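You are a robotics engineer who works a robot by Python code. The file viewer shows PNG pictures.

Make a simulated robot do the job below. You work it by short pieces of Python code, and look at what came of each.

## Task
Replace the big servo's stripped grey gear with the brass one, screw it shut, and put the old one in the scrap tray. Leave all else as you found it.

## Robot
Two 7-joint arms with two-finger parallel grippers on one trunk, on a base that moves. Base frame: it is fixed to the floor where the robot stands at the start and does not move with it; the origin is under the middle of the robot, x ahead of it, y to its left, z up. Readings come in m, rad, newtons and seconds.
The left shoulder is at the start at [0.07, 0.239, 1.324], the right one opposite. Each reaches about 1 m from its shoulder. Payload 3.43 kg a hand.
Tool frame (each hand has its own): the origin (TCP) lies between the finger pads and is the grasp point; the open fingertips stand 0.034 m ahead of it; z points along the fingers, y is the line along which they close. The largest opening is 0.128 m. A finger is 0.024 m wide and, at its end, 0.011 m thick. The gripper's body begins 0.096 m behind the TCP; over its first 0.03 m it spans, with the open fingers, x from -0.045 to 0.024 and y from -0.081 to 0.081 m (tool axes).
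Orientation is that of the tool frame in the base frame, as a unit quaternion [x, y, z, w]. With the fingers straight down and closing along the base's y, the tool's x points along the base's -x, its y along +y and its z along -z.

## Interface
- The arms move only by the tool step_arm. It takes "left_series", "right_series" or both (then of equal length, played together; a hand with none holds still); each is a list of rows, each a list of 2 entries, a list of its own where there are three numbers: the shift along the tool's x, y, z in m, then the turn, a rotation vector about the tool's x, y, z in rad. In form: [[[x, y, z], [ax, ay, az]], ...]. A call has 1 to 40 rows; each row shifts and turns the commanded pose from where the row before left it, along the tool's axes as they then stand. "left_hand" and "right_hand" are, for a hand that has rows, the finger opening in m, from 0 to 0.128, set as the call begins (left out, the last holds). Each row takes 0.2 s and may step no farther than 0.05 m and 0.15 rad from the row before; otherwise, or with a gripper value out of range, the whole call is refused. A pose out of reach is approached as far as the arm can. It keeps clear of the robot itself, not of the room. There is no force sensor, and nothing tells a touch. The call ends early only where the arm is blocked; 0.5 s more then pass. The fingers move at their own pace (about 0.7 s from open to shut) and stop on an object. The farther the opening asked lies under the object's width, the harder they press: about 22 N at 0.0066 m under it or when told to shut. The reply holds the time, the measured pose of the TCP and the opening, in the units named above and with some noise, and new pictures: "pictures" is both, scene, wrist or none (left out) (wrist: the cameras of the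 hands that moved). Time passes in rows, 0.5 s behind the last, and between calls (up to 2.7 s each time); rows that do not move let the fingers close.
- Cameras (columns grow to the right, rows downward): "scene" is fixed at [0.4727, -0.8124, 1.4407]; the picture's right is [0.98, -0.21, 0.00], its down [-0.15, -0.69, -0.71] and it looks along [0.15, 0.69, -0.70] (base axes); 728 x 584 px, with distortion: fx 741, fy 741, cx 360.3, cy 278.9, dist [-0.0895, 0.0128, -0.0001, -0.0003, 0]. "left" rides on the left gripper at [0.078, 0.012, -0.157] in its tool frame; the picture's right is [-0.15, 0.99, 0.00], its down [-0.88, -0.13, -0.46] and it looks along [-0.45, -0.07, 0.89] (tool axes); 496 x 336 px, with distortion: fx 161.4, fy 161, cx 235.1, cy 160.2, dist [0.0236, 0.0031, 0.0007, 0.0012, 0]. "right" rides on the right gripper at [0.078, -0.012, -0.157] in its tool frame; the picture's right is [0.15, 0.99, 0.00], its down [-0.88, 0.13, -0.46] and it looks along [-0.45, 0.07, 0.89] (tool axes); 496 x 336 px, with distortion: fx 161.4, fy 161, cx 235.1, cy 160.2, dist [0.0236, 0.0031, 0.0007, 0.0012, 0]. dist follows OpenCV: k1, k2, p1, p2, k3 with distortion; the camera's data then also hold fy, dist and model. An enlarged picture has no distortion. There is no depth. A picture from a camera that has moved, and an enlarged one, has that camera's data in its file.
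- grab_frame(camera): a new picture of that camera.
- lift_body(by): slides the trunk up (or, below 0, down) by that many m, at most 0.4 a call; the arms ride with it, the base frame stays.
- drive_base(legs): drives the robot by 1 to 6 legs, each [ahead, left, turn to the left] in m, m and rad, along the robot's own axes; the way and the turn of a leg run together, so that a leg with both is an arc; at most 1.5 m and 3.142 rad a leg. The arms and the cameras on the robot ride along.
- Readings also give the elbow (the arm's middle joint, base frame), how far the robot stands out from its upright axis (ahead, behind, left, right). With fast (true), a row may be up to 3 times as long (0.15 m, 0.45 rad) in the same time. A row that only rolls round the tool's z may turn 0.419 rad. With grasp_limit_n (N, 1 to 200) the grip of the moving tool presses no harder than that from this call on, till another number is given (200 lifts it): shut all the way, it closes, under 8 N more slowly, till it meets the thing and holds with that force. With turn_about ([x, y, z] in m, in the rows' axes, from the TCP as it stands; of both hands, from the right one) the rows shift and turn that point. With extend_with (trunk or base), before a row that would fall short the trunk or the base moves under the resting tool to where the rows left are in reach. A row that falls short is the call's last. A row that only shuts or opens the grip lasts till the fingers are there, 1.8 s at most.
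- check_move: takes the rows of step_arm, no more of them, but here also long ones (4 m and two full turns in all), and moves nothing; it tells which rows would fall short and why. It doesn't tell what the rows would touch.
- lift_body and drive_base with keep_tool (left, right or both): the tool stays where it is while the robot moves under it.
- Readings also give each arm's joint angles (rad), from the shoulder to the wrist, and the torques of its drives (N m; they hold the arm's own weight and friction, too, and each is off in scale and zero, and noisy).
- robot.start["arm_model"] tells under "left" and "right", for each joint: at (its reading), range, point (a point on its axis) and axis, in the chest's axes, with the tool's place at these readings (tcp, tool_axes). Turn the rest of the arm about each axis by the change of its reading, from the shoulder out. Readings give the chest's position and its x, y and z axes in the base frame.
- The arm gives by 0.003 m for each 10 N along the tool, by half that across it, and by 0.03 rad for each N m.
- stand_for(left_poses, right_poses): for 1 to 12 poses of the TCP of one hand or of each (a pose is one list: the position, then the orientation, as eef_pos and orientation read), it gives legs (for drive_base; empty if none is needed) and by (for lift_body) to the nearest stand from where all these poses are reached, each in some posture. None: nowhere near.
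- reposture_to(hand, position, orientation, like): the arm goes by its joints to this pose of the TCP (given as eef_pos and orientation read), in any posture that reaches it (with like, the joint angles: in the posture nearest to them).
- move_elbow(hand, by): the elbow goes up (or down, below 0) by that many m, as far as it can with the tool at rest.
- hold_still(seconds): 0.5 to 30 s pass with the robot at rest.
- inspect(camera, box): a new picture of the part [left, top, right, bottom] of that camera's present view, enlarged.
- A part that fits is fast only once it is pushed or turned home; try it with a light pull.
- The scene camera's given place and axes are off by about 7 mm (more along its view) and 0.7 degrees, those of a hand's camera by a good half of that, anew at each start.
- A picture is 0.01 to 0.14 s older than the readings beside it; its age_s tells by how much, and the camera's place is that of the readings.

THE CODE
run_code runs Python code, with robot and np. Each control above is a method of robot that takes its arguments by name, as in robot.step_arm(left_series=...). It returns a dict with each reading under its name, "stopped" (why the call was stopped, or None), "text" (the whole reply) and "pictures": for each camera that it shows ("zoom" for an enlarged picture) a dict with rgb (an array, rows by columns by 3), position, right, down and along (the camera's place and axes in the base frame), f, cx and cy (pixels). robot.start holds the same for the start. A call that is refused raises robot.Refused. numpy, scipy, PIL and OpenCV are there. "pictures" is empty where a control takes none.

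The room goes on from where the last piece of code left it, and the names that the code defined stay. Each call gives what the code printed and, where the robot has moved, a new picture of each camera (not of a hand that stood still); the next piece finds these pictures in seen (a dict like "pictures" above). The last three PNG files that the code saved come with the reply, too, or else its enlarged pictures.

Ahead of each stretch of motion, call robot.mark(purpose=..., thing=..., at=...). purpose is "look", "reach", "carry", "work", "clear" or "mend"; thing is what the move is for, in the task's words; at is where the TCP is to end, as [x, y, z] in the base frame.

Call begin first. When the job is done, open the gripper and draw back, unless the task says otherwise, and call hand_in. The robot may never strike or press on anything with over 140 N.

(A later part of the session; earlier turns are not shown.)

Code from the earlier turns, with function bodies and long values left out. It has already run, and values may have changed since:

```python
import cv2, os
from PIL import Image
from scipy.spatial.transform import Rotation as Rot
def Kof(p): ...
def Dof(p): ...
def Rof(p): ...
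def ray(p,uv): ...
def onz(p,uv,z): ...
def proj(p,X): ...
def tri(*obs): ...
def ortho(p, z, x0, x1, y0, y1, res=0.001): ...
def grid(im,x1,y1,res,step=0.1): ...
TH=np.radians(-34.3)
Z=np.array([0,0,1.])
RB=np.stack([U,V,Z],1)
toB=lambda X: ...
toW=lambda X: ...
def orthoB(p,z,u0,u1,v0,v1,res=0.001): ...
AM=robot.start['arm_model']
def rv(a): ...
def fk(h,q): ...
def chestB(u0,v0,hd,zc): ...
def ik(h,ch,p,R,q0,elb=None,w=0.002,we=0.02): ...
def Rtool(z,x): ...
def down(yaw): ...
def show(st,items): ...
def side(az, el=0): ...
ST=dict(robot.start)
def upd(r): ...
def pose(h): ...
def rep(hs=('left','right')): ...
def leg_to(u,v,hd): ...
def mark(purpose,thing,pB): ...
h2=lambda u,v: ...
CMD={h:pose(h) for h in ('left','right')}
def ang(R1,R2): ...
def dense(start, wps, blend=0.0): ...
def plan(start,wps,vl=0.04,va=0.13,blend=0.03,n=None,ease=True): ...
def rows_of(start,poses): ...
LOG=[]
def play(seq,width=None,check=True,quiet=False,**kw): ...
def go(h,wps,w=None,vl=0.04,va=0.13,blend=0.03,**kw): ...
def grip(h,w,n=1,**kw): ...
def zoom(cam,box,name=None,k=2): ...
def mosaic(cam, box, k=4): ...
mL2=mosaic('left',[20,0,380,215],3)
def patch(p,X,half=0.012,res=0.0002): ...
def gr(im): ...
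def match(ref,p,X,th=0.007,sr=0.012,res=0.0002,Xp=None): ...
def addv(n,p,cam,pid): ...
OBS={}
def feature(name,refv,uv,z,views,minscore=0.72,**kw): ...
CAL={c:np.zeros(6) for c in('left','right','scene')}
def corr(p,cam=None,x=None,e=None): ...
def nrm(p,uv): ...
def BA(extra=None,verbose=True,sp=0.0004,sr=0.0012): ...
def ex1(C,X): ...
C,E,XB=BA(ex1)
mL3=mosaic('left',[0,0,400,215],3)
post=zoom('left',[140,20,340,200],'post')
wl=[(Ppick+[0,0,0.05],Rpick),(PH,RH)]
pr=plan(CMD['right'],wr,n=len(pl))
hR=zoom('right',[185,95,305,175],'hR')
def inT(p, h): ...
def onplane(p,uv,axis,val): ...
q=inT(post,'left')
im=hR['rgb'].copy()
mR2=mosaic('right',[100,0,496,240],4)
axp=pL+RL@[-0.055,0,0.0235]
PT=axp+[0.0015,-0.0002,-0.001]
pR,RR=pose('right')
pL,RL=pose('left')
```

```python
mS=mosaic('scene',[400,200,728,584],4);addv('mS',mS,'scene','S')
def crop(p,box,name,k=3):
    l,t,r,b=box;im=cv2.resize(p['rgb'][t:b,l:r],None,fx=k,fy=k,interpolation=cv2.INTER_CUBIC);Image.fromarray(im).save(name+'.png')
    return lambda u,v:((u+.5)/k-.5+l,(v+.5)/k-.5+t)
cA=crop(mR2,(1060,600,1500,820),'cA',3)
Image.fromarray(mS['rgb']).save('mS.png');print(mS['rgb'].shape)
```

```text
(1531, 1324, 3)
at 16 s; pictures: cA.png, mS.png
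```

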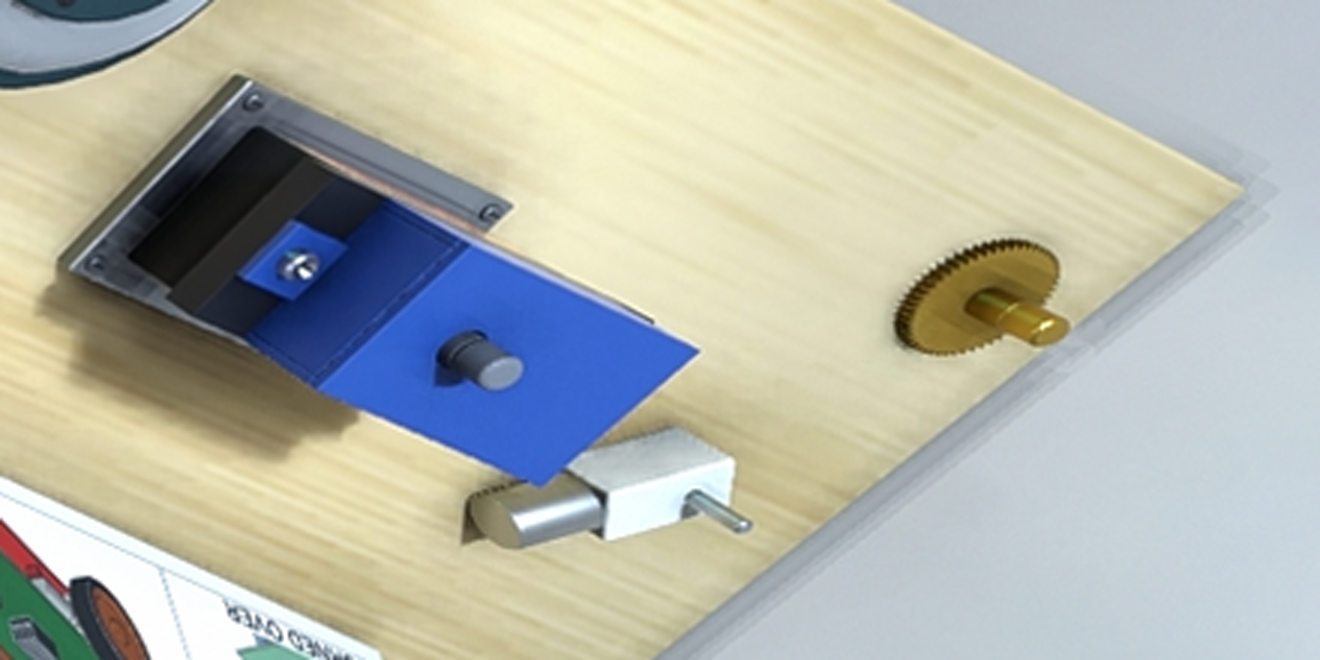

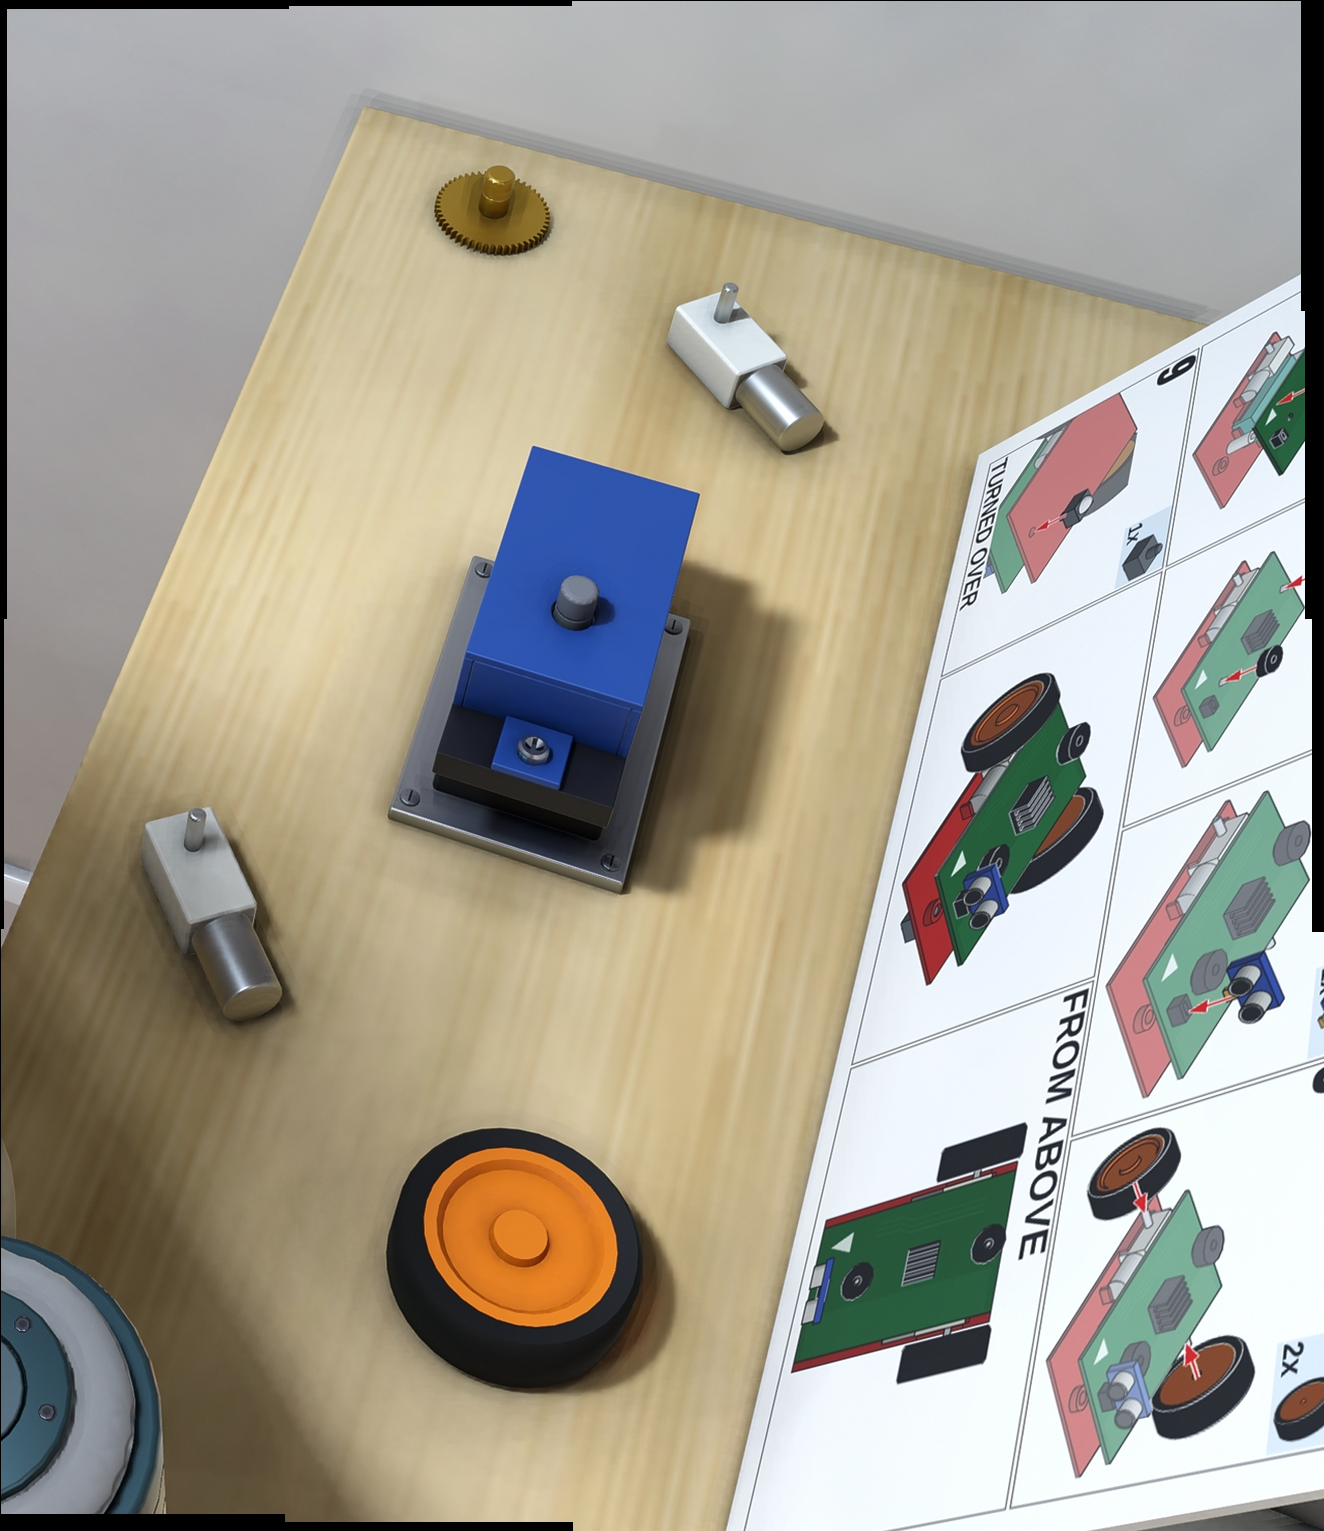

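```python
for n,a,b in [('cv_nf',(466,652),(465,245)),('cv_nb',(644,705),(322,386)),('cv_fb',(700,493),(541,487)),('cv_ff',(533,446),(700,350)),('screw1',(535,744),(301,266)),('gtop',(578,587),(502,371)),('btop',(499,174),(1052,330)),('mpin2',(731,288),(744,526)),('corner',(365,107),(1245,189)),('pl_br',(610,860),(98,263)),('pl_ff',(483,568),(491,211))]:
    OBS[n]={'mS':a,'mR2':cA(*b)}
OBS['pl_fr']['mR2']=cA(254,101);OBS['hub']['mR2']=(987,646)
for n,uv in dict(mat_fr=(541,196),mat_br=(434,490),red_fr=(569,304),red_fl=(752,390),ring=(558,384),sp1=(474,222),sp2=(420,195),tri=(543,660),pcb=(529,636),pinR=(588,399)).items(): OBS[n]['mR2']=uv
for n in ['red_bl','red_br','ring','tri','pcb','wood','wood2','pcbh','tip']:
    m=match(corr(mL2),corr(mL3),XB[n],sr=0.004)
    if m and m[1]>0.6: OBS[n]['mL3']=m[0];print(n,round(m[1],2),((m[2]-XB[n])*1000).round(1))
def ex2(C,X): return ex1(C,X)+[(X[a][2]-X['cv_nf'][2])/3e-4 for a in('cv_nb','cv_fb','cv_ff')]+[(X[a][2]-X['pl_fr'][2])/3e-4 for a in('pl_br','pl_ff')]+[(X['corner'][2]-X['mat_br'][2]+0.0005)/6e-4]
C,E,XB=BA(ex2)
```

```text
red_br 0.89 [ 0.9 -0.2  0. ]
ring 0.88 [ 0.6 -0.2  0. ]
tri 0.98 [1.3 0.2 0. ]
pcb 0.93 [1.4 0.  0. ]
wood 0.91 [ 1.5 -0.5  0. ]
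wood2 0.84 [1.7 0.  0. ]
pcbh 0.67 [1.8 0.2 0. ]
tip 0.96 [1.1 0.3 0. ]
left [ 0.5 -0.1 -1.8  1.8  0.9  0. ] +- [0.9 1.4 2.3 2.6 2.7 1.8]
right [ 2.4  2.   3.5  0.  -0.9  9.6] +- [1.2 1.7 2.3 2.6 1.6 1.4]
scene [ 2.3  0.4  2.7 -5.1 12.1 -0.6] +- [3.1 3.3 3.7 3.7 3.5 4. ]
L0 [-0.   0.1 -0.  -0.4 -0.1 -0.4]
L1 [ 0.  -0.1 -0.1  0.4 -0.1  0.6]
L2 [ 0.3  0.1 -0.2  0.1  0.8  0. ]
L3 [-0.4 -0.1  0.3 -0.  -0.5 -0.3]
R0 [ 0.1 -0.3 -0.1  1.1  0.1  0.9]
R1 [ 0.1  0.1  0.  -0.2  0.4 -0.4]
R2 [-0.1  0.3  0.1 -0.9 -0.6  0.1]
mat_fr [ 0.7315 -0.4861  0.7171] sdz 2.6 {'mL2': 0.5, 'ze': 0.0, 'b1': 0.8, 'mR2': 0.4}
mat_br [ 0.9461 -0.4885  0.7172] sdz 2.6 {'zd': 0.5, 'b2': 0.1, 'mR2': 0.6}
mat_bl [ 0.9476 -0.2525  0.7172] sdz 2.6 {'b2': 0.2, 'b1': 0.3}
red_fl [ 0.7826 -0.2949  0.7204] sdz 2.6 {'mL2': 0.5, 'b1': 0.3, 'mR2': 0.6}
red_bl [ 0.8868 -0.2961  0.7205] sdz 2.6 {'mL2': 0.1, 'b2': 0.4, 'b1': 0.8}
red_br [ 0.8848 -0.4449  0.7205] sdz 2.6 {'mL2': 0.4, 'b2': 0.4, 'b1': 0.4, 'zd': 0.6, 'mL3': 0.1}
red_fr [ 0.7821 -0.4438  0.7205] sdz 2.6 {'mL2': 0.8, 'b1': 1.3, 'mR2': 0.9}
ring [ 0.8345 -0.429   0.7272] sdz 2.6 {'mL2': 0.6, 'b2': 0.3, 'zd': 0.8, 'mR2': 1.7, 'mL3': 0.2}
tri [ 1.0474 -0.3501  0.733 ] sdz 2.9 {'mL2': 0.6, 'a1': 0.3, 'zd': 1.8, 'mR2': 0.7, 'mL3': 0.2}
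pcb [ 1.0321 -0.3695  0.7285] sdz 2.9 {'mL2': 0.6, 'a1': 1.3, 'zd': 0.5, 'mR2': 0.9, 'mL3': 0.0}
pcbh [ 1.078  -0.3311  0.7304] sdz 4.9 {'mL2': 0.3, 'a1': 0.5, 'mL3': 0.4}
wood [ 1.0356 -0.4041  0.7181] sdz 3.0 {'mL2': 1.4, 'a1': 1.6, 'zd': 1.0, 'mL3': 0.7}
wood2 [ 1.084  -0.3974  0.7223] sdz 3.2 {'mL2': 0.9, 'a1': 0.3, 'zd': 0.9, 'mL3': 0.4}
sp1 [ 0.7639 -0.5195  0.7464] sdz 2.6 {'mL2': 0.6, 'mR1': 0.6, 'mR2': 0.9}
sp2 [ 0.7638 -0.5551  0.7461] sdz 2.6 {'mL2': 0.5, 'mR1': 0.4, 'mR2': 0.7}
tip [ 0.9918 -0.3336  0.7234] sdz 3.4 {'mL2': 0.3, 'a1': 0.1, 'mL3': 0.2}
hole [ 0.9879 -0.519   0.7482] sdz 2.9 {'mL2': 0.6, 'a1': 0.5, 'zd': 0.8}
pinL [ 0.8343 -0.3058  0.7526] sdz 2.7 {'mL2': 0.2, 'b2': 0.2, 'b1': 0.2}
pinR [ 0.8336 -0.4061  0.7521] sdz 2.6 {'mL2': 0.2, 'b2': 0.2, 'b1': 0.7, 'zd': 2.3, 'mR2': 3.6}
band [ 0.9915 -0.344   0.7232] sdz 2.8 {'a1': 0.5, 'mL2': 0.1, 'zd': 0.7}
neck [ 0.9906 -0.4297  0.7305] sdz 2.9 {'a1': 0.4, 'mL2': 0.5, 'zd': 1.2}
hub [ 0.8854 -0.0014  0.7375] sdz 2.7 {'zs': 0.1, 'zl': 0.3, 'mR1': 1.7, 'mR2': 1.1}
mpin [0.7683 0.0869 0.7484] sdz 2.6 {'zs': 0.0, 'zl': 0.0}
pl_fr [0.8239 0.1378 0.72  ] sdz 2.7 {'zs': 0.3, 'zl': 0.1, 'mR2': 0.4}
cv_nf [0.829  0.1402 0.7902] sdz 3.4 {'mS': 0.4, 'mR2': 1.1}
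cv_nb [0.8801 0.1409 0.7902] sdz 3.4 {'mS': 0.5, 'mR2': 1.6}
cv_fb [0.8808 0.2276 0.7902] sdz 3.4 {'mS': 0.1, 'mR2': 0.2}
cv_ff [0.8295 0.2275 0.7902] sdz 3.4 {'mS': 0.2, 'mR2': 0.4}
screw1 [0.8545 0.1329 0.7685] sdz 4.1 {'mS': 0.0, 'mR2': 0.0}
gtop [0.8539 0.1675 0.8006] sdz 3.9 {'mS': 0.1, 'mR2': 0.1}
btop [0.7872 0.4085 0.7369] sdz 4.2 {'mS': 0.1, 'mR2': 0.2}
mpin2 [0.876  0.3652 0.7507] sdz 4.3 {'mS': 0.0, 'mR2': 0.1}
corner [0.7286 0.4502 0.7167] sdz 2.6 {'mS': 0.1, 'mR2': 0.2}
pl_br [0.885  0.1377 0.72  ] sdz 2.7 {'mS': 0.1, 'mR2': 0.3}
pl_ff [0.8238 0.2356 0.72  ] sdz 2.7 {'mS': 0.1, 'mR2': 0.4}
at 16 s; pictures: none, as the robot has not moved
```

```python
CAL.update(C)
def tilt(yaw,t): # fingers down, wrist leaning by t deg toward the camera's side
    return down(yaw)@rv([0,-np.radians(t),0])
print(tilt(90,15))
def lazy(h,ch,q,start,wps):
    out=[]
    for p,R in plan(start,wps):
        q,e,pts=ik(h,ch,p,R,q);out.append((q,e,pts))
    return out
cs=toB(corr(mS)['position']);print('scene cam',cs)
def segdist(a,b,c,d):
    s=np.linspace(0,1,40)[:,None];A=a+(b-a)*s;B=c+(d-c)*s
    return np.sqrt(((A[:,None]-B[None])**2).sum(2)).min()
PARK=(np.array([0.75,0.2,0.84]),tilt(0,60))
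def simL(st):
    ch=chestB(*st)
    q,e,pts=ik('left',ch,*PARK,np.array([-0.3,0.15,0,2.1,0,-0.6,0]),elb=ch[0]+ch[1]@[-0.1,0.3,-0.4])
    print(st,'park',q.round(2),round(e,4),pts[3].round(2));cur=PARK
    for n,wps in [('cover',[([0.8545,0.184,0.86],down(90)),([0.8545,0.184,0.80],down(90))]),('cdown',[([0.8545,0.184,0.86],down(90)),([0.77,0.25,0.85],down(90)),([0.77,0.25,0.755],down(90))]),('grey',[([0.77,0.25,0.84],down(90)),([0.8545,0.16,0.86],tilt(90,15)),([0.8545,0.16,0.82],tilt(90,15))]),('tray',[([0.8545,0.16,0.87],tilt(90,15)),([0.945,-0.15,0.85],tilt(0,15)),([0.945,-0.15,0.765],tilt(0,15))]),('brass',[([0.945,-0.15,0.85],tilt(0,15)),([0.787,0.4,0.85],tilt(90,15)),([0.787,0.4,0.76],tilt(90,15))])]:
        o=lazy('left',ch,q,cur,wps);q=o[-1][0];cur=(np.array(wps[-1][0]),wps[-1][1])
        print('   ',n,q.round(2),'maxerr',round(max(a[1] for a in o),4),'elb',o[-1][2][3].round(2),'max v',round(max(a[2][3][1] for a in o),3))
    q=np.array(ST['right_joint angles'])
    for n,p in [('s1',[0.8545,0.133,0.94]),('s2',[0.8545,0.235,0.94])]:
        for ez in (1.3,1.0):
            q2,e,pts=ik('right',ch,np.array(p),down(0),q,elb=np.array([0.7,-0.15,ez]))
            print('   ',n,q2.round(2),round(e,4),'elb',pts[3].round(2),'LOS',[round(segdist(cs,np.array(p)-[0,0,0.17],pts[a],pts[b]),3) for a,b in((1,3),(3,5))])
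for st in [(0.33,-0.03,0,1.324),(0.32,-0.05,8,1.324)]: simL(st)
```

```text
[[-0.     -1.      0.    ]
 [-0.9659  0.      0.2588]
 [-0.2588  0.     -0.9659]]
scene cam [ 0.8498 -0.4024  1.4385]
(0.33, -0.03, 0, 1.324) park [-0.52  0.11 -0.12  2.26 -0.19 -0.7   0.25] 0.0 [0.21 0.25 0.94]
    cover [ 0.32 -0.4   0.38  1.76 -0.51 -1.9   1.13] maxerr 0.0065 elb [0.55 0.06 0.95] max v 0.237
    cdown [ 0.17 -0.39  0.54  1.9  -0.44 -1.83  0.94] maxerr 0.017 elb [0.49 0.06 0.93] max v 0.064
    grey [ 0.27 -0.4   0.13  1.74 -0.72 -1.88  1.28] maxerr 0.0077 elb [0.53 0.05 0.95] max v 0.063
    tray [ 0.47 -0.39 -0.46  1.08 -0.24 -1.45  0.58] maxerr 0.0 elb [0.6  0.04 0.99] max v 0.048
    brass [ 0.17 -0.1   0.47  1.8  -0.41 -1.77  0.99] maxerr 0.0 elb [0.5  0.18 0.91] max v 0.187
    s1 [ 1.44 -0.1  -1.82  1.42  1.48 -1.32  1.55] 0.0 elb [ 0.81 -0.19  1.26] LOS [np.float64(0.067), np.float64(0.067)]
    s1 [ 0.88 -0.18 -1.05  1.42  0.72 -1.96  1.23] 0.0 elb [ 0.73 -0.16  1.07] LOS [np.float64(0.132), np.float64(0.099)]
    s2 [ 1.37 -0.36 -1.75  1.05  1.47 -1.38  1.43] 0.0001 elb [ 0.78 -0.09  1.24] LOS [np.float64(0.119), np.float64(0.119)]
    s2 [ 0.99 -0.4  -1.15  1.05  0.77 -1.79  1.24] 0.0001 elb [ 0.72 -0.07  1.13] LOS [np.float64(0.13), np.float64(0.125)]
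(0.32, -0.05, 8, 1.324) park [-0.4   0.12 -0.17  2.2  -0.05 -0.74  0.1 ] 0.0 [0.21 0.22 0.92]
    cover [ 0.37 -0.39  0.25  1.61 -0.47 -1.87  1.17] maxerr 0.0 elb [0.55 0.07 0.96] max v 0.204
    cdown [ 0.22 -0.38  0.41  1.78 -0.45 -1.82  0.96] maxerr 0.011 elb [0.49 0.07 0.94] max v 0.07
    grey [ 0.32 -0.4   0.01  1.6  -0.68 -1.87  1.32] maxerr 0.0019 elb [0.53 0.06 0.96] max v 0.068
    tray [ 0.58 -0.4  -0.69  0.91 -0.06 -1.39  0.65] maxerr 0.0 elb [0.61 0.05 1.02] max v 0.055
    brass [ 0.24 -0.04  0.26  1.66 -0.35 -1.77  1.09] maxerr 0.0 elb [0.48 0.21 0.92] max v 0.213
    s1 [ 1.44  0.02 -1.81  1.46  1.47 -1.32  1.61] 0.0 elb [ 0.84 -0.19  1.26] LOS [np.float64(0.057), np.float64(0.057)]
    s1 [ 0.86 -0.09 -0.97  1.46  0.7  -1.99  1.27] 0.0 elb [ 0.74 -0.16  1.06] LOS [np.float64(0.123), np.float64(0.088)]
    s2 [ 1.38 -0.23 -1.74  1.1   1.46 -1.38  1.5 ] 0.0 elb [ 0.8  -0.09  1.24] LOS [np.float64(0.105), np.float64(0.105)]
    s2 [ 0.98 -0.3  -1.07  1.1   0.74 -1.82  1.28] 0.0001 elb [ 0.74 -0.08  1.12] LOS [np.float64(0.116), np.float64(0.111)]
at 16 s; pictures: none, as the robot has not moved
```

```python
b0=toB(list(ST['robot x, y, heading'][:2])+[0]);STAND1=b0.copy();STAND2=np.array([0.305,-0.02,0])
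PARK=(np.array([0.73,0.2,0.85]),tilt(0,60))
p1=PARK[0]+b0-STAND2
mark('clear','screwdriver',p1)
c=CMD['left']
pl=[c]+plan(c,[(c[0]-0.05*c[1][:,2],c[1]),(p1,PARK[1])],blend=0.02)
play({'left':pl},{'left':0.075})
hR4=zoom('right',[195,90,275,180],'hR2')
```

```text
left rows 14 err mm [-1.5  1.   1.5] rot [-0.0018  0.0013  0.0001]
t 20.4 stopped None
left p [ 0.8098 -0.1475  0.8515] z [ 0.865 -0.001 -0.501] x [-0.501 -0.002 -0.865] w 0.0751 elb [0.488 0.167 1.016] 
   q [0.056, 0.836, -1.141, 2.292, 2.471, 1.276, -1.686] tau [7.96, 10.58, 4.39, 8.01, -0.9, -0.06, -0.04]
at 20 s; pictures: scene, left, hR2.png
```

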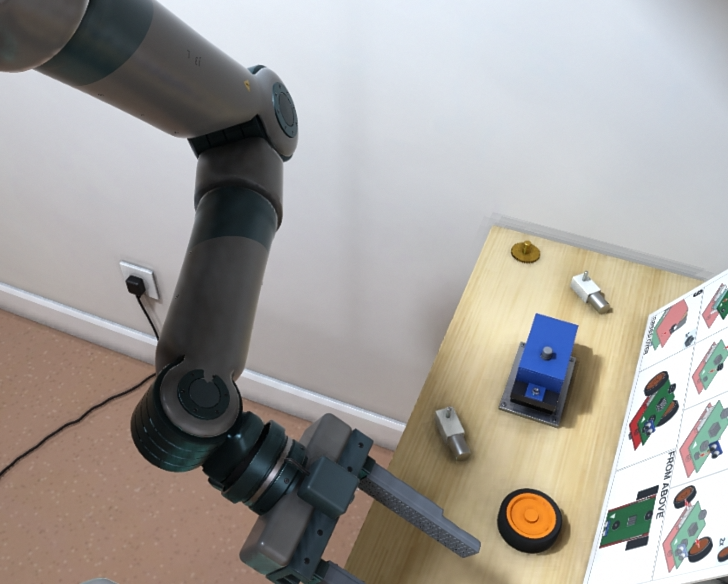

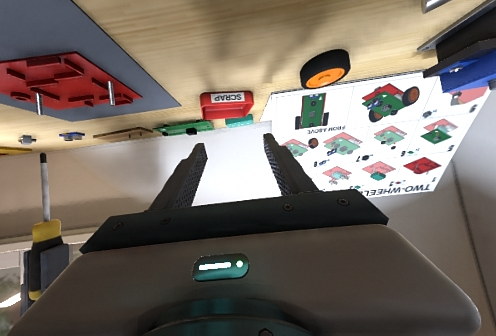

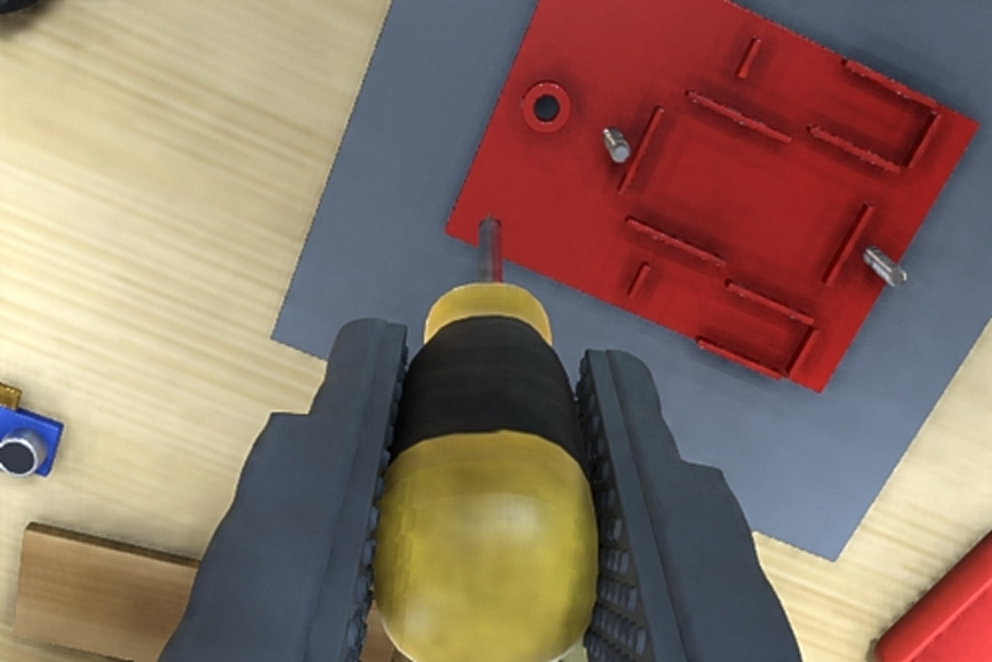

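```python
def chest_now():
    return toB(ST['chest position']), RB.T@np.array(ST['chest axes'])
ch=chest_now();qL=np.array(ST['left_joint angles'])
P,R,pts=fk('left',qL);print(ch[1].round(3),ch[1]@P+ch[0],pose('left')[0])
HP=np.array([[x,y,0.034] for x in(-.012,.012) for y in(-.05,.05)]+[[x,y,-0.096] for x in(-.05,.024) for y in(-.081,.081)]+[[0.1,y,z] for y in(-.03,.03) for z in(-.15,-.19)])
def jpath(h,q0,q1,n=11):
    for s in np.linspace(0,1,n):
        P,R,pts=fk(h,q0+(q1-q0)*s);P=ch[1]@P+ch[0];R=ch[1]@R;W=HP@R.T+P
        print(round(s,1),P.round(3),'z',R[:,2].round(2),'minz',W[:,2].min().round(3),'maxu',W[:,0].max().round(3),'elb',(ch[1]@pts[3]+ch[0]).round(2))
for tp,tR in [(p1,PARK[1]),(p1+[-0.0,0,0.03],tilt(0,55))]:
    q1,e,pts=ik('left',ch,tp,tR,np.array([-0.5,0.15,-0.15,2.26,-0.2,-0.7,0.25]),elb=ch[0]+ch[1]@[-0.1,0.31,-0.4]);print(q1,e)
    jpath('left',qL,q1)
lk=zoom('left',[10,130,100,260],'hL2');trayL=zoom('left',[180,75,300,145],'tray')
mL4=mosaic('left',[0,0,496,215],3);addv('mL4',mL4,'left','L4');Image.fromarray(mL4['rgb']).save('m1.png')
```

```text
[[ 0.356 -0.934 -0.002]
 [ 0.934  0.356 -0.002]
 [ 0.003 -0.001  1.   ]] [0.3262 0.1045 0.8539] [ 0.8098 -0.1475  0.8515]
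[-0.0569 -0.2154 -0.8774  1.706   0.2396 -0.8683 -0.4768] 0.00012344089621322784
0.0 [0.326 0.104 0.854] z [ 0.3   0.81 -0.49] minz 0.826 maxu 0.385 elb [-0.08 -0.09  1.01]
0.1 [0.404 0.103 0.89 ] z [ 0.5   0.82 -0.28] minz 0.833 maxu 0.465 elb [-0.05 -0.1   0.98]
0.2 [0.474 0.084 0.928] z [ 0.65  0.76 -0.07] minz 0.835 maxu 0.535 elb [-0.02 -0.11  0.96]
0.3 [0.536 0.052 0.961] z [0.76 0.64 0.1 ] minz 0.838 maxu 0.595 elb [ 0.02 -0.13  0.94]
0.4 [0.592 0.01  0.981] z [0.85 0.49 0.21] minz 0.84 maxu 0.647 elb [ 0.06 -0.15  0.92]
0.5 [ 0.644 -0.035  0.987] z [0.91 0.33 0.24] minz 0.841 maxu 0.693 elb [ 0.1  -0.17  0.91]
0.6 [ 0.692 -0.076  0.977] z [0.97 0.18 0.19] minz 0.841 maxu 0.736 elb [ 0.13 -0.19  0.9 ]
0.7 [ 0.735 -0.11   0.954] z [1.   0.07 0.07] minz 0.84 maxu 0.774 elb [ 0.17 -0.21  0.89]
0.8 [ 0.772 -0.133  0.921] z [ 1.  -0.  -0.1] minz 0.835 maxu 0.807 elb [ 0.22 -0.23  0.89]
0.9 [ 0.798 -0.145  0.885] z [ 0.96 -0.02 -0.29] minz 0.833 maxu 0.835 elb [ 0.26 -0.25  0.9 ]
1.0 [ 0.811 -0.149  0.85 ] z [ 0.87  0.   -0.5 ] minz 0.823 maxu 0.847 elb [ 0.29 -0.26  0.91]
[-0.0416 -0.2666 -0.8838  1.7816  0.1504 -1.068  -0.4142] 0.00013671511761442559
0.0 [0.326 0.104 0.854] z [ 0.3   0.81 -0.49] minz 0.826 maxu 0.385 elb [-0.08 -0.09  1.01]
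0.1 [0.412 0.099 0.897] z [ 0.52  0.81 -0.27] minz 0.836 maxu 0.473 elb [-0.05 -0.1   0.98]
0.2 [0.486 0.075 0.943] z [ 0.68  0.73 -0.04] minz 0.844 maxu 0.547 elb [-0.01 -0.11  0.96]
0.3 [0.55  0.036 0.981] z [0.8  0.59 0.14] minz 0.851 maxu 0.608 elb [ 0.03 -0.13  0.93]
0.4 [ 0.607 -0.013  1.006] z [0.88 0.41 0.25] minz 0.857 maxu 0.659 elb [ 0.07 -0.15  0.92]
0.5 [ 0.659 -0.062  1.013] z [0.94 0.23 0.27] minz 0.863 maxu 0.704 elb [ 0.11 -0.17  0.9 ]
0.6 [ 0.706 -0.105  1.002] z [0.98 0.07 0.2 ] minz 0.866 maxu 0.745 elb [ 0.15 -0.19  0.9 ]
0.7 [ 0.748 -0.136  0.978] z [ 1.   -0.03  0.05] minz 0.867 maxu 0.784 elb [ 0.19 -0.21  0.89]
0.8 [ 0.781 -0.152  0.945] z [ 0.99 -0.07 -0.14] minz 0.866 maxu 0.821 elb [ 0.23 -0.23  0.9 ]
0.9 [ 0.804 -0.155  0.91 ] z [ 0.93 -0.05 -0.36] minz 0.87 maxu 0.843 elb [ 0.28 -0.25  0.9 ]
1.0 [ 0.811 -0.149  0.88 ] z [ 0.82  0.   -0.57] minz 0.851 maxu 0.846 elb [ 0.32 -0.27  0.92]
at 20 s; pictures: hL2.png, tray.png, m1.png
```

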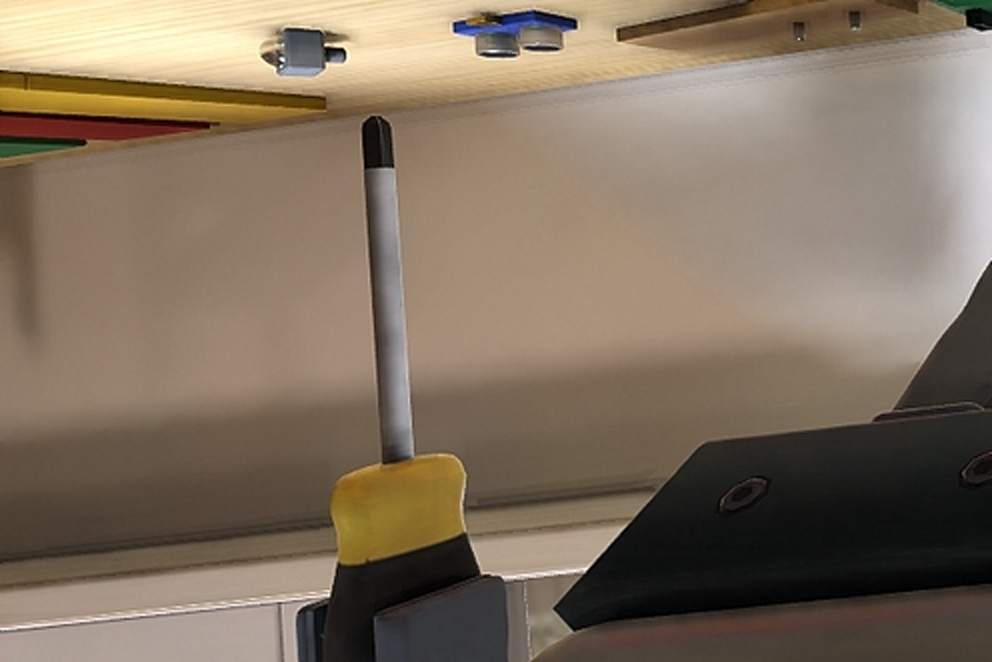

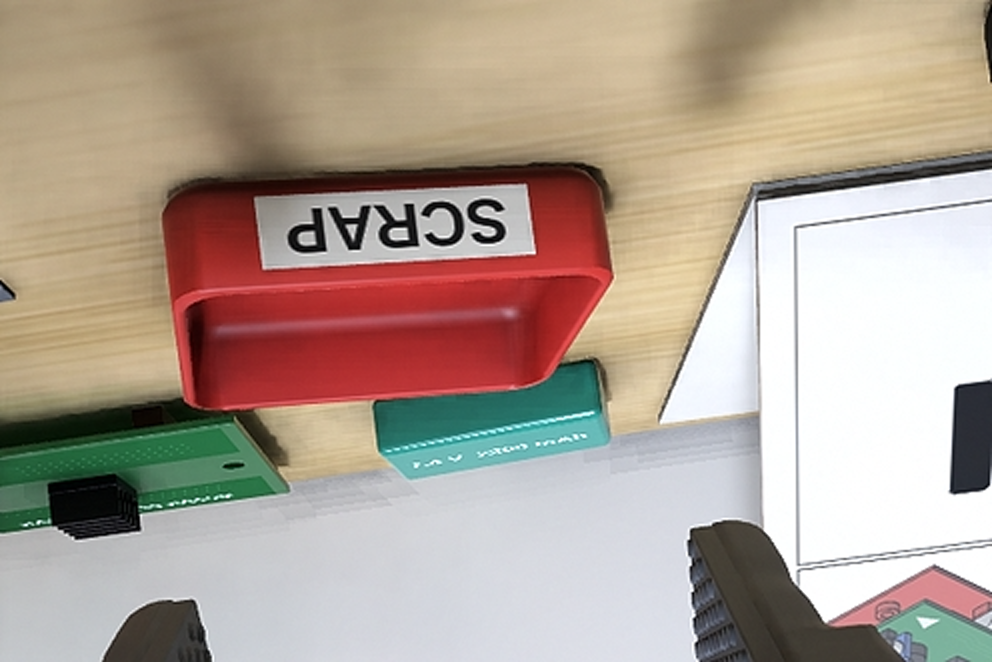

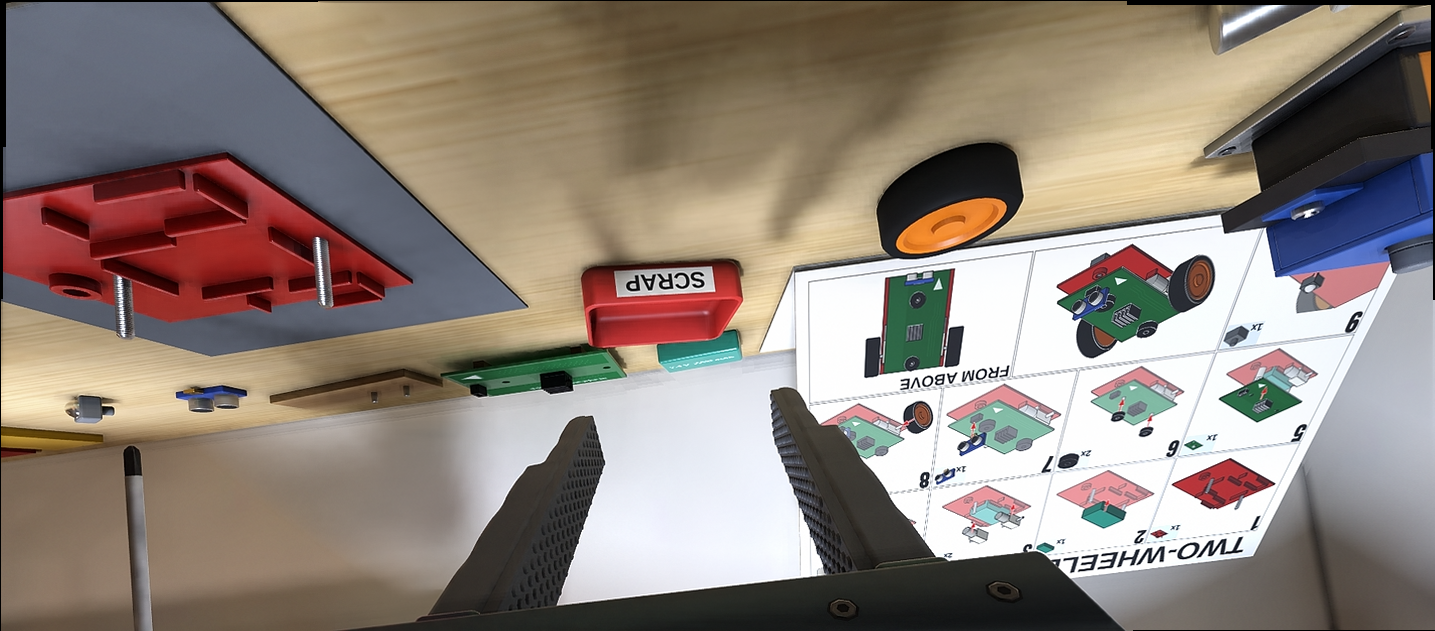

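```python
def chest_now():
    return toB(ST['chest position']), RB.T@np.array(ST['chest axes']).T
ch=chest_now()
P,R,pts=fk('left',qL);print(ch[1].round(3),ch[1]@P+ch[0],pose('left')[0])
for tp,tR in [(p1,PARK[1])]:
    q1,e,pts=ik('left',ch,tp,tR,np.array([-0.5,0.15,-0.15,2.26,-0.2,-0.7,0.25]),elb=ch[0]+ch[1]@[-0.1,0.30,-0.4]);print(q1,e)
    jpath('left',qL,q1)
# what lowering the elbow alone would do
q=qL.copy();e0=toB(ST['left_elbow'])
for tv in (0.1,0.05,0.0,-0.05):
    q,e,pts=ik('left',ch,p1,PARK[1],q,elb=np.array([0.4,tv,0.93]),we=0.05);print(q.round(2),round(e,4),pts[3].round(3))
# tip in the right tool frame
pR,RR=pose('right')
for n,a,b in [('tip',(376,117),(490,217)),('neck',(398,461),None)]:
    if b: X,e=tri((corr(lk),a),(corr(hR4),b));print(n,RR.T@(toB(X)-pR),e)
```

```text
[[ 1.     0.009  0.003]
 [-0.009  1.     0.001]
 [-0.003 -0.001  1.   ]] [ 0.8081 -0.1474  0.8516] [ 0.8098 -0.1475  0.8515]
[-0.5044  0.1409 -0.166   2.2844 -0.2545 -0.7507  0.3347] 8.30561365060137e-06
0.0 [ 0.808 -0.147  0.852] z [ 0.87 -0.   -0.5 ] minz 0.824 maxu 0.844 elb [0.49 0.17 1.01]
0.1 [ 0.838 -0.194  0.92 ] z [ 0.97 -0.14 -0.22] minz 0.852 maxu 0.878 elb [0.47 0.15 0.99]
0.2 [ 0.845 -0.231  0.987] z [ 0.97 -0.24  0.04] minz 0.875 maxu 0.89 elb [0.46 0.13 0.98]
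0.3 [ 0.835 -0.262  1.04 ] z [ 0.91 -0.34  0.25] minz 0.891 maxu 0.887 elb [0.44 0.1  0.96]
0.4 [ 0.819 -0.289  1.07 ] z [ 0.82 -0.44  0.37] minz 0.903 maxu 0.876 elb [0.42 0.08 0.95]
0.5 [ 0.807 -0.313  1.074] z [ 0.76 -0.53  0.38] minz 0.905 maxu 0.866 elb [0.4  0.05 0.94]
0.6 [ 0.805 -0.327  1.053] z [ 0.74 -0.6   0.29] minz 0.898 maxu 0.865 elb [0.37 0.03 0.93]
0.7 [ 0.814 -0.322  1.011] z [ 0.79 -0.61  0.12] minz 0.885 maxu 0.872 elb [0.35 0.   0.93]
0.8 [ 0.826 -0.292  0.957] z [ 0.85 -0.51 -0.09] minz 0.869 maxu 0.882 elb [ 0.33 -0.02  0.93]
0.9 [ 0.83  -0.232  0.9  ] z [ 0.9  -0.3  -0.31] minz 0.85 maxu 0.879 elb [ 0.3  -0.05  0.93]
1.0 [ 0.811 -0.148  0.85 ] z [ 0.87  0.   -0.5 ] minz 0.823 maxu 0.847 elb [ 0.28 -0.07  0.94]
[-0.27  0.63 -0.67  2.28  2.53  1.04 -2.04] 0.0001 [0.386 0.108 0.971]
[-0.34  0.55 -0.56  2.28  2.57  0.98 -2.16] 0.0002 [0.358 0.08  0.96 ]
[-0.4   0.45 -0.44  2.28  2.63  0.9  -2.3 ] 0.0003 [0.331 0.045 0.95 ]
[-0.46  0.32 -0.32  2.28  2.72  0.83 -2.51] 0.0003 [ 0.303 -0.004  0.941]
tip [-0.0032  0.0024  0.177 ] [0.0017, 0.0017]
at 20 s; pictures: none, as the robot has not moved
```

```python
qpark=q.copy()
ch=chestB(0.305,-0.02,0,1.324)
for tp,tR in [([0.8545,0.19,0.86],down(90)),([0.80,0.2,0.86],tilt(45,20)),([0.8545,0.19,0.86],down(-90))]:
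    q1,e,pts=ik('left',ch,np.array(tp),tR,np.array([0.5,0.1,-0.3,1.7,0.3,-1.9,1.0]),elb=np.array([0.58,0.28,0.95]));print(q1,e)
    jpath('left',qpark,q1)
ch=chest_now()
q1,e,pts=ik('left',ch,p1,PARK[1],np.array([-0.5,0.15,-0.15,2.26,-0.2,-0.7,0.25]),elb=ch[0]+ch[1]@[-0.1,0.33,-0.4]);print(q1,e)
jpath('left',qpark,q1)
```

```text
[ 0.4239 -0.4014  0.3628  1.7809 -0.5624 -2.0071  1.1095] 0.003637502123065958
0.0 [0.729 0.205 0.852] z [ 0.87  0.01 -0.5 ] minz 0.825 maxu 0.764 elb [0.22 0.35 0.94]
0.1 [0.8   0.22  0.945] z [ 0.99  0.06 -0.11] minz 0.86 maxu 0.839 elb [0.25 0.32 0.92]
0.2 [0.837 0.207 1.025] z [ 0.98 -0.01  0.2 ] minz 0.885 maxu 0.876 elb [0.29 0.29 0.91]
0.3 [0.862 0.172 1.071] z [ 0.92 -0.17  0.35] minz 0.906 maxu 0.909 elb [0.32 0.26 0.9 ]
0.4 [0.888 0.133 1.076] z [ 0.88 -0.35  0.33] minz 0.915 maxu 0.942 elb [0.36 0.23 0.89]
0.5 [0.921 0.107 1.045] z [ 0.87 -0.46  0.14] minz 0.915 maxu 0.975 elb [0.4 0.2 0.9]
0.6 [0.952 0.105 0.993] z [ 0.87 -0.47 -0.14] minz 0.912 maxu 1.004 elb [0.43 0.18 0.9 ]
0.7 [0.967 0.125 0.934] z [ 0.81 -0.38 -0.45] minz 0.882 maxu 1.005 elb [0.47 0.15 0.91]
0.8 [0.955 0.156 0.884] z [ 0.64 -0.23 -0.74] minz 0.826 maxu 1.004 elb [0.5  0.12 0.93]
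0.9 [0.915 0.183 0.856] z [ 0.36 -0.08 -0.93] minz 0.805 maxu 0.973 elb [0.54 0.09 0.95]
1.0 [0.856 0.191 0.857] z [ 0.01  0.   -1.  ] minz 0.823 maxu 0.936 elb [0.56 0.06 0.97]
[ 0.4144  0.4839 -0.788   2.0782  0.3083 -2.0071  1.6234] 0.00019706452431409997
0.0 [0.729 0.205 0.852] z [ 0.87  0.01 -0.5 ] minz 0.825 maxu 0.764 elb [0.22 0.35 0.94]
0.1 [0.781 0.17  0.939] z [ 0.98 -0.1  -0.15] minz 0.859 maxu 0.82 elb [0.25 0.35 0.93]
0.2 [0.796 0.114 1.015] z [ 0.94 -0.31  0.14] minz 0.885 maxu 0.845 elb [0.29 0.36 0.92]
0.3 [0.78  0.047 1.061] z [ 0.77 -0.56  0.3 ] minz 0.906 maxu 0.838 elb [0.32 0.36 0.92]
0.4 [ 0.747 -0.016  1.065] z [ 0.53 -0.8   0.28] minz 0.915 maxu 0.809 elb [0.36 0.37 0.92]
0.5 [ 0.716 -0.058  1.03 ] z [ 0.31 -0.95  0.08] minz 0.916 maxu 0.777 elb [0.39 0.37 0.92]
0.6 [ 0.7   -0.067  0.969] z [ 0.15 -0.96 -0.23] minz 0.914 maxu 0.776 elb [0.43 0.38 0.93]
0.7 [ 0.707 -0.039  0.902] z [ 0.09 -0.82 -0.57] minz 0.843 maxu 0.78 elb [0.46 0.38 0.94]
0.8 [0.734 0.024 0.853] z [ 0.12 -0.53 -0.84] minz 0.796 maxu 0.784 elb [0.49 0.39 0.95]
0.9 [0.77  0.109 0.837] z [ 0.19 -0.16 -0.97] minz 0.792 maxu 0.82 elb [0.52 0.39 0.96]
1.0 [0.8  0.2  0.86] z [ 0.24  0.24 -0.94] minz 0.824 maxu 0.867 elb [0.55 0.4  0.98]
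[ 0.4841  0.3637 -0.516   1.7845  0.588  -2.0071 -0.9524] 4.9925741064543654e-05
0.0 [0.729 0.205 0.852] z [ 0.87  0.01 -0.5 ] minz 0.825 maxu 0.764 elb [0.22 0.35 0.94]
0.1 [0.789 0.181 0.927] z [ 0.98 -0.08 -0.18] minz 0.854 maxu 0.828 elb [0.25 0.35 0.93]
0.2 [0.818 0.137 0.994] z [ 0.96 -0.26  0.1 ] minz 0.873 maxu 0.865 elb [0.29 0.35 0.92]
0.3 [0.822 0.081 1.038] z [ 0.83 -0.49  0.27] minz 0.886 maxu 0.877 elb [0.33 0.35 0.92]
0.4 [0.811 0.024 1.048] z [ 0.64 -0.72  0.28] minz 0.895 maxu 0.869 elb [0.37 0.35 0.91]
0.5 [ 0.797 -0.019  1.024] z [ 0.43 -0.89  0.13] minz 0.899 maxu 0.855 elb [0.41 0.35 0.92]
0.6 [ 0.791 -0.035  0.975] z [ 0.26 -0.95 -0.13] minz 0.897 maxu 0.847 elb [0.45 0.35 0.92]
0.7 [ 0.798 -0.018  0.918] z [ 0.15 -0.88 -0.45] minz 0.87 maxu 0.865 elb [0.48 0.35 0.93]
0.8 [0.815 0.032 0.871] z [ 0.09 -0.67 -0.74] minz 0.823 maxu 0.89 elb [0.52 0.36 0.94]
0.9 [0.837 0.106 0.849] z [ 0.05 -0.35 -0.93] minz 0.807 maxu 0.917 elb [0.55 0.36 0.96]
1.0 [0.855 0.19  0.86 ] z [ 0. -0. -1.] minz 0.826 maxu 0.936 elb [0.59 0.36 0.98]
[-0.4943  0.1939 -0.2084  2.2844 -0.3071 -0.769   0.4268] 1.1416998731773637e-05
0.0 [ 0.812 -0.149  0.85 ] z [ 0.87  0.   -0.5 ] minz 0.823 maxu 0.847 elb [ 0.3  -0.    0.94]
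0.1 [ 0.835 -0.136  0.906] z [ 0.96  0.06 -0.27] minz 0.847 maxu 0.874 elb [ 0.3  -0.01  0.94]
0.2 [ 0.843 -0.141  0.958] z [ 1.    0.03 -0.04] minz 0.862 maxu 0.879 elb [ 0.3  -0.01  0.94]
0.3 [ 0.841 -0.164  0.998] z [ 0.99 -0.06  0.13] minz 0.872 maxu 0.88 elb [ 0.3  -0.02  0.94]
0.4 [ 0.834 -0.196  1.018] z [ 0.96 -0.2   0.21] minz 0.878 maxu 0.88 elb [ 0.3  -0.02  0.94]
0.5 [ 0.825 -0.229  1.015] z [ 0.92 -0.34  0.2 ] minz 0.877 maxu 0.876 elb [ 0.29 -0.03  0.94]
0.6 [ 0.818 -0.253  0.991] z [ 0.89 -0.44  0.1 ] minz 0.872 maxu 0.872 elb [ 0.29 -0.03  0.94]
0.7 [ 0.815 -0.259  0.953] z [ 0.88 -0.47 -0.07] minz 0.861 maxu 0.87 elb [ 0.29 -0.04  0.94]
0.8 [ 0.815 -0.244  0.91 ] z [ 0.88 -0.4  -0.25] minz 0.848 maxu 0.868 elb [ 0.29 -0.04  0.94]
0.9 [ 0.815 -0.205  0.872] z [ 0.88 -0.24 -0.41] minz 0.841 maxu 0.862 elb [ 0.29 -0.05  0.94]
1.0 [ 0.811 -0.148  0.85 ] z [ 0.87 -0.   -0.5 ] minz 0.823 maxu 0.847 elb [ 0.28 -0.05  0.94]
at 20 s; pictures: none, as the robot has not moved
```

```python
def jac(h,q):
    m=AM[h];R=np.eye(3);t=np.zeros(3);P=[];A=[]
    for i in range(7):
        p=np.array(m['point'][i]);a=np.array(m['axis'][i]);a=a/np.linalg.norm(a)
        P.append(R@p+t);A.append(R@a);Ri=rv(a*(q[i]-m['at'][i]));t=R@(p-Ri@p)+t;R=R@Ri
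    e=R@np.array(m['tcp'])+t
    return e,R@np.array(m['tool_axes']).T,np.array([np.concatenate([np.cross(a,e-p),a]) for p,a in zip(P,A)]).T,np.array(P)
def swivel(h,q):
    _,_,pts=fk(h,q);s,e,w=pts[1],pts[3],pts[5];a=(w-s)/np.linalg.norm(w-s);d=np.array([0,0,-1.]);d-=a*(d@a);d/=np.linalg.norm(d);l=np.cross(Z,a);l/=np.linalg.norm(l)
    return np.degrees(np.arctan2((e-s)@l*(1 if h=='left' else -1),(e-s)@d))
def pinv_path(h,ch,q,poses,W=None):
    q=np.array(q,float);out=[];lo,hi=np.array(AM[h]['range']).T
    for p,R in poses:
        p=ch[1].T@(p-ch[0]);R=ch[1].T@R
        for it in range(12):
            e,Rr,J,pts=jac(h,q);d=np.concatenate([p-e,Rot.from_matrix(R@Rr.T).as_rotvec()])
            w=np.ones(7) if W is None else W(h,q)
            dq=w*(J.T@np.linalg.solve((J*w)@J.T+1e-5*np.eye(6),d*(0.4 if it<8 else 1)))
            q=q+dq
        out.append(q.copy())
    return out
ch=chest_now()
qs=[np.array(l[0]['left_joint angles']) for l in LOG];cs_=[l[1]['left'] for l in LOG]
qa=np.array([0.731,0.033,-0.747,1.499,0.546,-2.002,0.838])
tests=[('left',qa,plan((np.array([0.9847,-0.3701,0.8985]),down(0)),[cs_[0]]),qs[0]),('left',qs[0],plan(cs_[0],[cs_[1]]),qs[1]),('left',qs[2],plan(cs_[2],wl),qs[3]),('left',qs[3],pl,qs[-1]),
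 ('right',np.array([0.368,1.429,-0.48,2.396,1.4,-1.593,0.88]),pr,np.array(LOG[3][0]['right_joint angles'])),('right',np.array(LOG[3][0]['right_joint angles']),plan(LOG[3][1]['right'],[LOG[4][1]['right']]),np.array(LOG[4][0]['right_joint angles']))]
for h,q0,ps,qe in tests:
    o=pinv_path(h,ch,q0,ps)[-1];print(h,'sw0',round(swivel(h,q0)),'pred',round(swivel(h,o)),'real',round(swivel(h,qe)),o.round(2),qe)
```

```text
left sw0 30 pred 50 real 58 [ 0.89 -0.   -1.15  1.21  0.79 -1.64 -0.53] [ 0.948  0.031 -1.267  1.232  0.89  -1.59  -0.463]
left sw0 58 pred 57 real 57 [ 0.87  0.   -1.27  1.04  0.87 -1.38 -0.59] [ 0.876  0.017 -1.285  1.073  0.88  -1.384 -0.574]
left sw0 57 pred 38 real 39 [ 0.13  0.42 -0.69  1.81  1.89 -0.58 -1.46] [ 0.129  0.442 -0.707  1.826  1.897 -0.555 -1.464]
left sw0 39 pred -22 real 68 [-0.51 -0.24  0.13  2.28  0.18 -0.73 -0.37] [ 0.056  0.836 -1.141  2.292  2.471  1.276 -1.686]
right sw0 87 pred 52 real 82 [ 1.01  0.32 -0.95  2.11  1.26 -2.17  1.25] [ 1.412  0.464 -1.436  2.124  1.478 -1.695  1.372]
right sw0 82 pred 82 real 82 [ 1.27  0.47 -1.54  2.06  1.29 -1.6   1.31] [ 1.271  0.466 -1.531  2.07   1.288 -1.613  1.323]
at 20 s; pictures: none, as the robot has not moved
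```

```python
ch2=chestB(0.315,-0.015,0,1.404);sh=np.array([0.315,-0.015,0.08])-b0
cur=(CMD['right'][0]+sh,CMD['right'][1]);q=np.array(ST['right_joint angles'])
for n,p in [('s1',[0.8545,0.133,0.96]),('s1',[0.8545,0.133,0.94]),('s2',[0.8545,0.235,0.94])]:
    q=pinv_path('right',ch2,q,plan(cur,[(np.array(p),down(15))]))[-1];cur=(np.array(p),down(15))
    pts=fk('right',q)[2]@ch2[1].T+ch2[0]
    print(n,q.round(2),round(swivel('right',q)),pts[3].round(2),'LOS',[round(float(segdist(cs,np.array(p)-[0,0,0.17],pts[a],pts[b])),3) for a,b in((1,3),(3,5))])
mark('clear','left elbow, from the wall',CMD['left'][0])
r=upd(robot.move_elbow(hand='left',by=-0.078));rep()
```

```text
s1 [ 1.17 -0.06 -1.6   1.33  1.19 -1.48  1.15] 77 [ 0.77 -0.19  1.24] LOS [0.086, 0.086]
s1 [ 1.15 -0.07 -1.61  1.3   1.17 -1.45  1.14] 77 [ 0.77 -0.19  1.23] LOS [0.091, 0.091]
s2 [ 1.14 -0.35 -1.61  0.91  1.18 -1.42  1.04] 75 [ 0.74 -0.08  1.24] LOS [0.153, 0.153]
t 22.6 stopped None
left p [ 0.8102 -0.1496  0.8516] z [ 0.865 -0.    -0.502] x [-0.502  0.001 -0.865] w 0.0751 elb [ 0.294 -0.021  0.942] 
   q [-0.483, 0.278, -0.269, 2.292, 2.766, 0.799, -2.581] tau [0.48, 3.48, 2.16, 9.83, -0.3, -0.94, 0.03]
right p [ 0.8581 -0.4399  0.9748] z [-0.002  0.004 -1.   ] x [-0.966 -0.258  0.001] w 0.0291 elb [ 0.827 -0.78   1.206] 
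   q [1.269, 0.468, -1.532, 2.073, 1.286, -1.611, 1.325] tau [23.49, 1.73, 9.79, 1.35, -0.06, 0.13, -0.04]
at 23 s; pictures: scene
```

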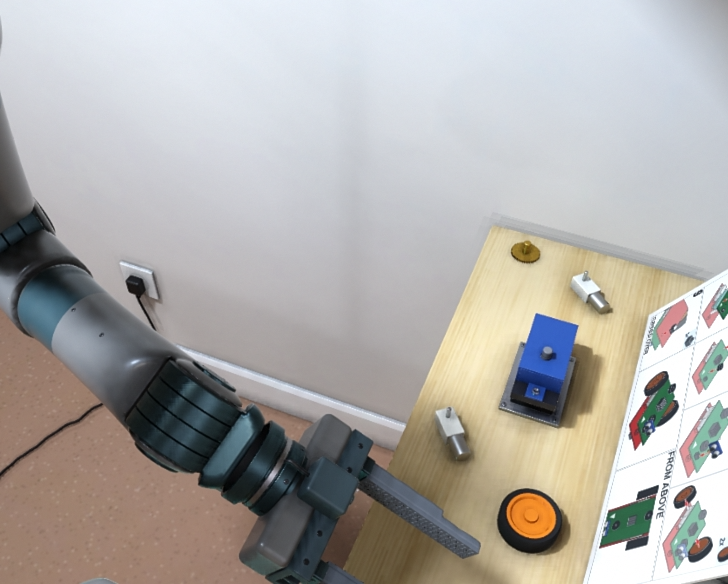

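```python
def resync(hs=('left','right')):
    for h in hs: CMD[h]=pose(h)
def ride(fn):
    c0=chest_now();r=upd(fn());c1=chest_now()
    for h in CMD:
        p,R=CMD[h];T=c1[1]@c0[1].T;CMD[h]=(c1[0]+T@(p-c0[0]),T@R)
    return r
STAND2=np.array([0.315,-0.025,0])
mark('carry','screwdriver',CMD['right'][0]+STAND2-b0+[0,0,0.08])
ride(lambda:robot.lift_body(by=0.08))
r=ride(lambda:robot.drive_base(legs=[leg_to(0.315,-0.025,0)]));rep()
print(toB(list(ST['robot x, y, heading'][:2])+[0]),np.degrees(ST['robot x, y, heading'][2]-TH),ST['stands out'],CMD)
```

```text
t 26.9 stopped None
left p [0.7354 0.2022 0.9309] z [ 0.865  0.011 -0.501] x [-0.501 -0.009 -0.865] w 0.0751 elb [0.215 0.319 1.019] 
   q [-0.483, 0.271, -0.265, 2.299, 2.772, 0.805, -2.592] tau [0.91, 3.76, 1.7, 9.18, -0.16, -0.94, 0.03]
right p [ 0.7876 -0.0886  1.0563] z [ 0.002 -0.004 -1.   ] x [-0.962 -0.272 -0.001] w 0.0291 elb [ 0.767 -0.428  1.29 ] 
   q [1.281, 0.464, -1.539, 2.077, 1.292, -1.611, 1.332] tau [23.47, 1.69, 9.47, 0.74, -0.13, 0.04, -0.01]
[ 0.3118 -0.0223  0.    ] 0.20901118971601687 [0.545, 0.299, 0.418, 0.465] {'left': (array([0.736 , 0.2025, 0.9267]), array([[-0.4999, -0.0148,  0.866 ],
       [-0.0084,  0.9999,  0.0122],
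       [-0.8661, -0.0013, -0.5   ]])), 'right': (array([ 0.7875, -0.0885,  1.052 ]), array([[-0.962 , -0.2731,  0.0001],
       [-0.2731,  0.962 , -0.0012],
       [ 0.0003, -0.0012, -1.    ]]))}
at 27 s; pictures: scene, right, left
```

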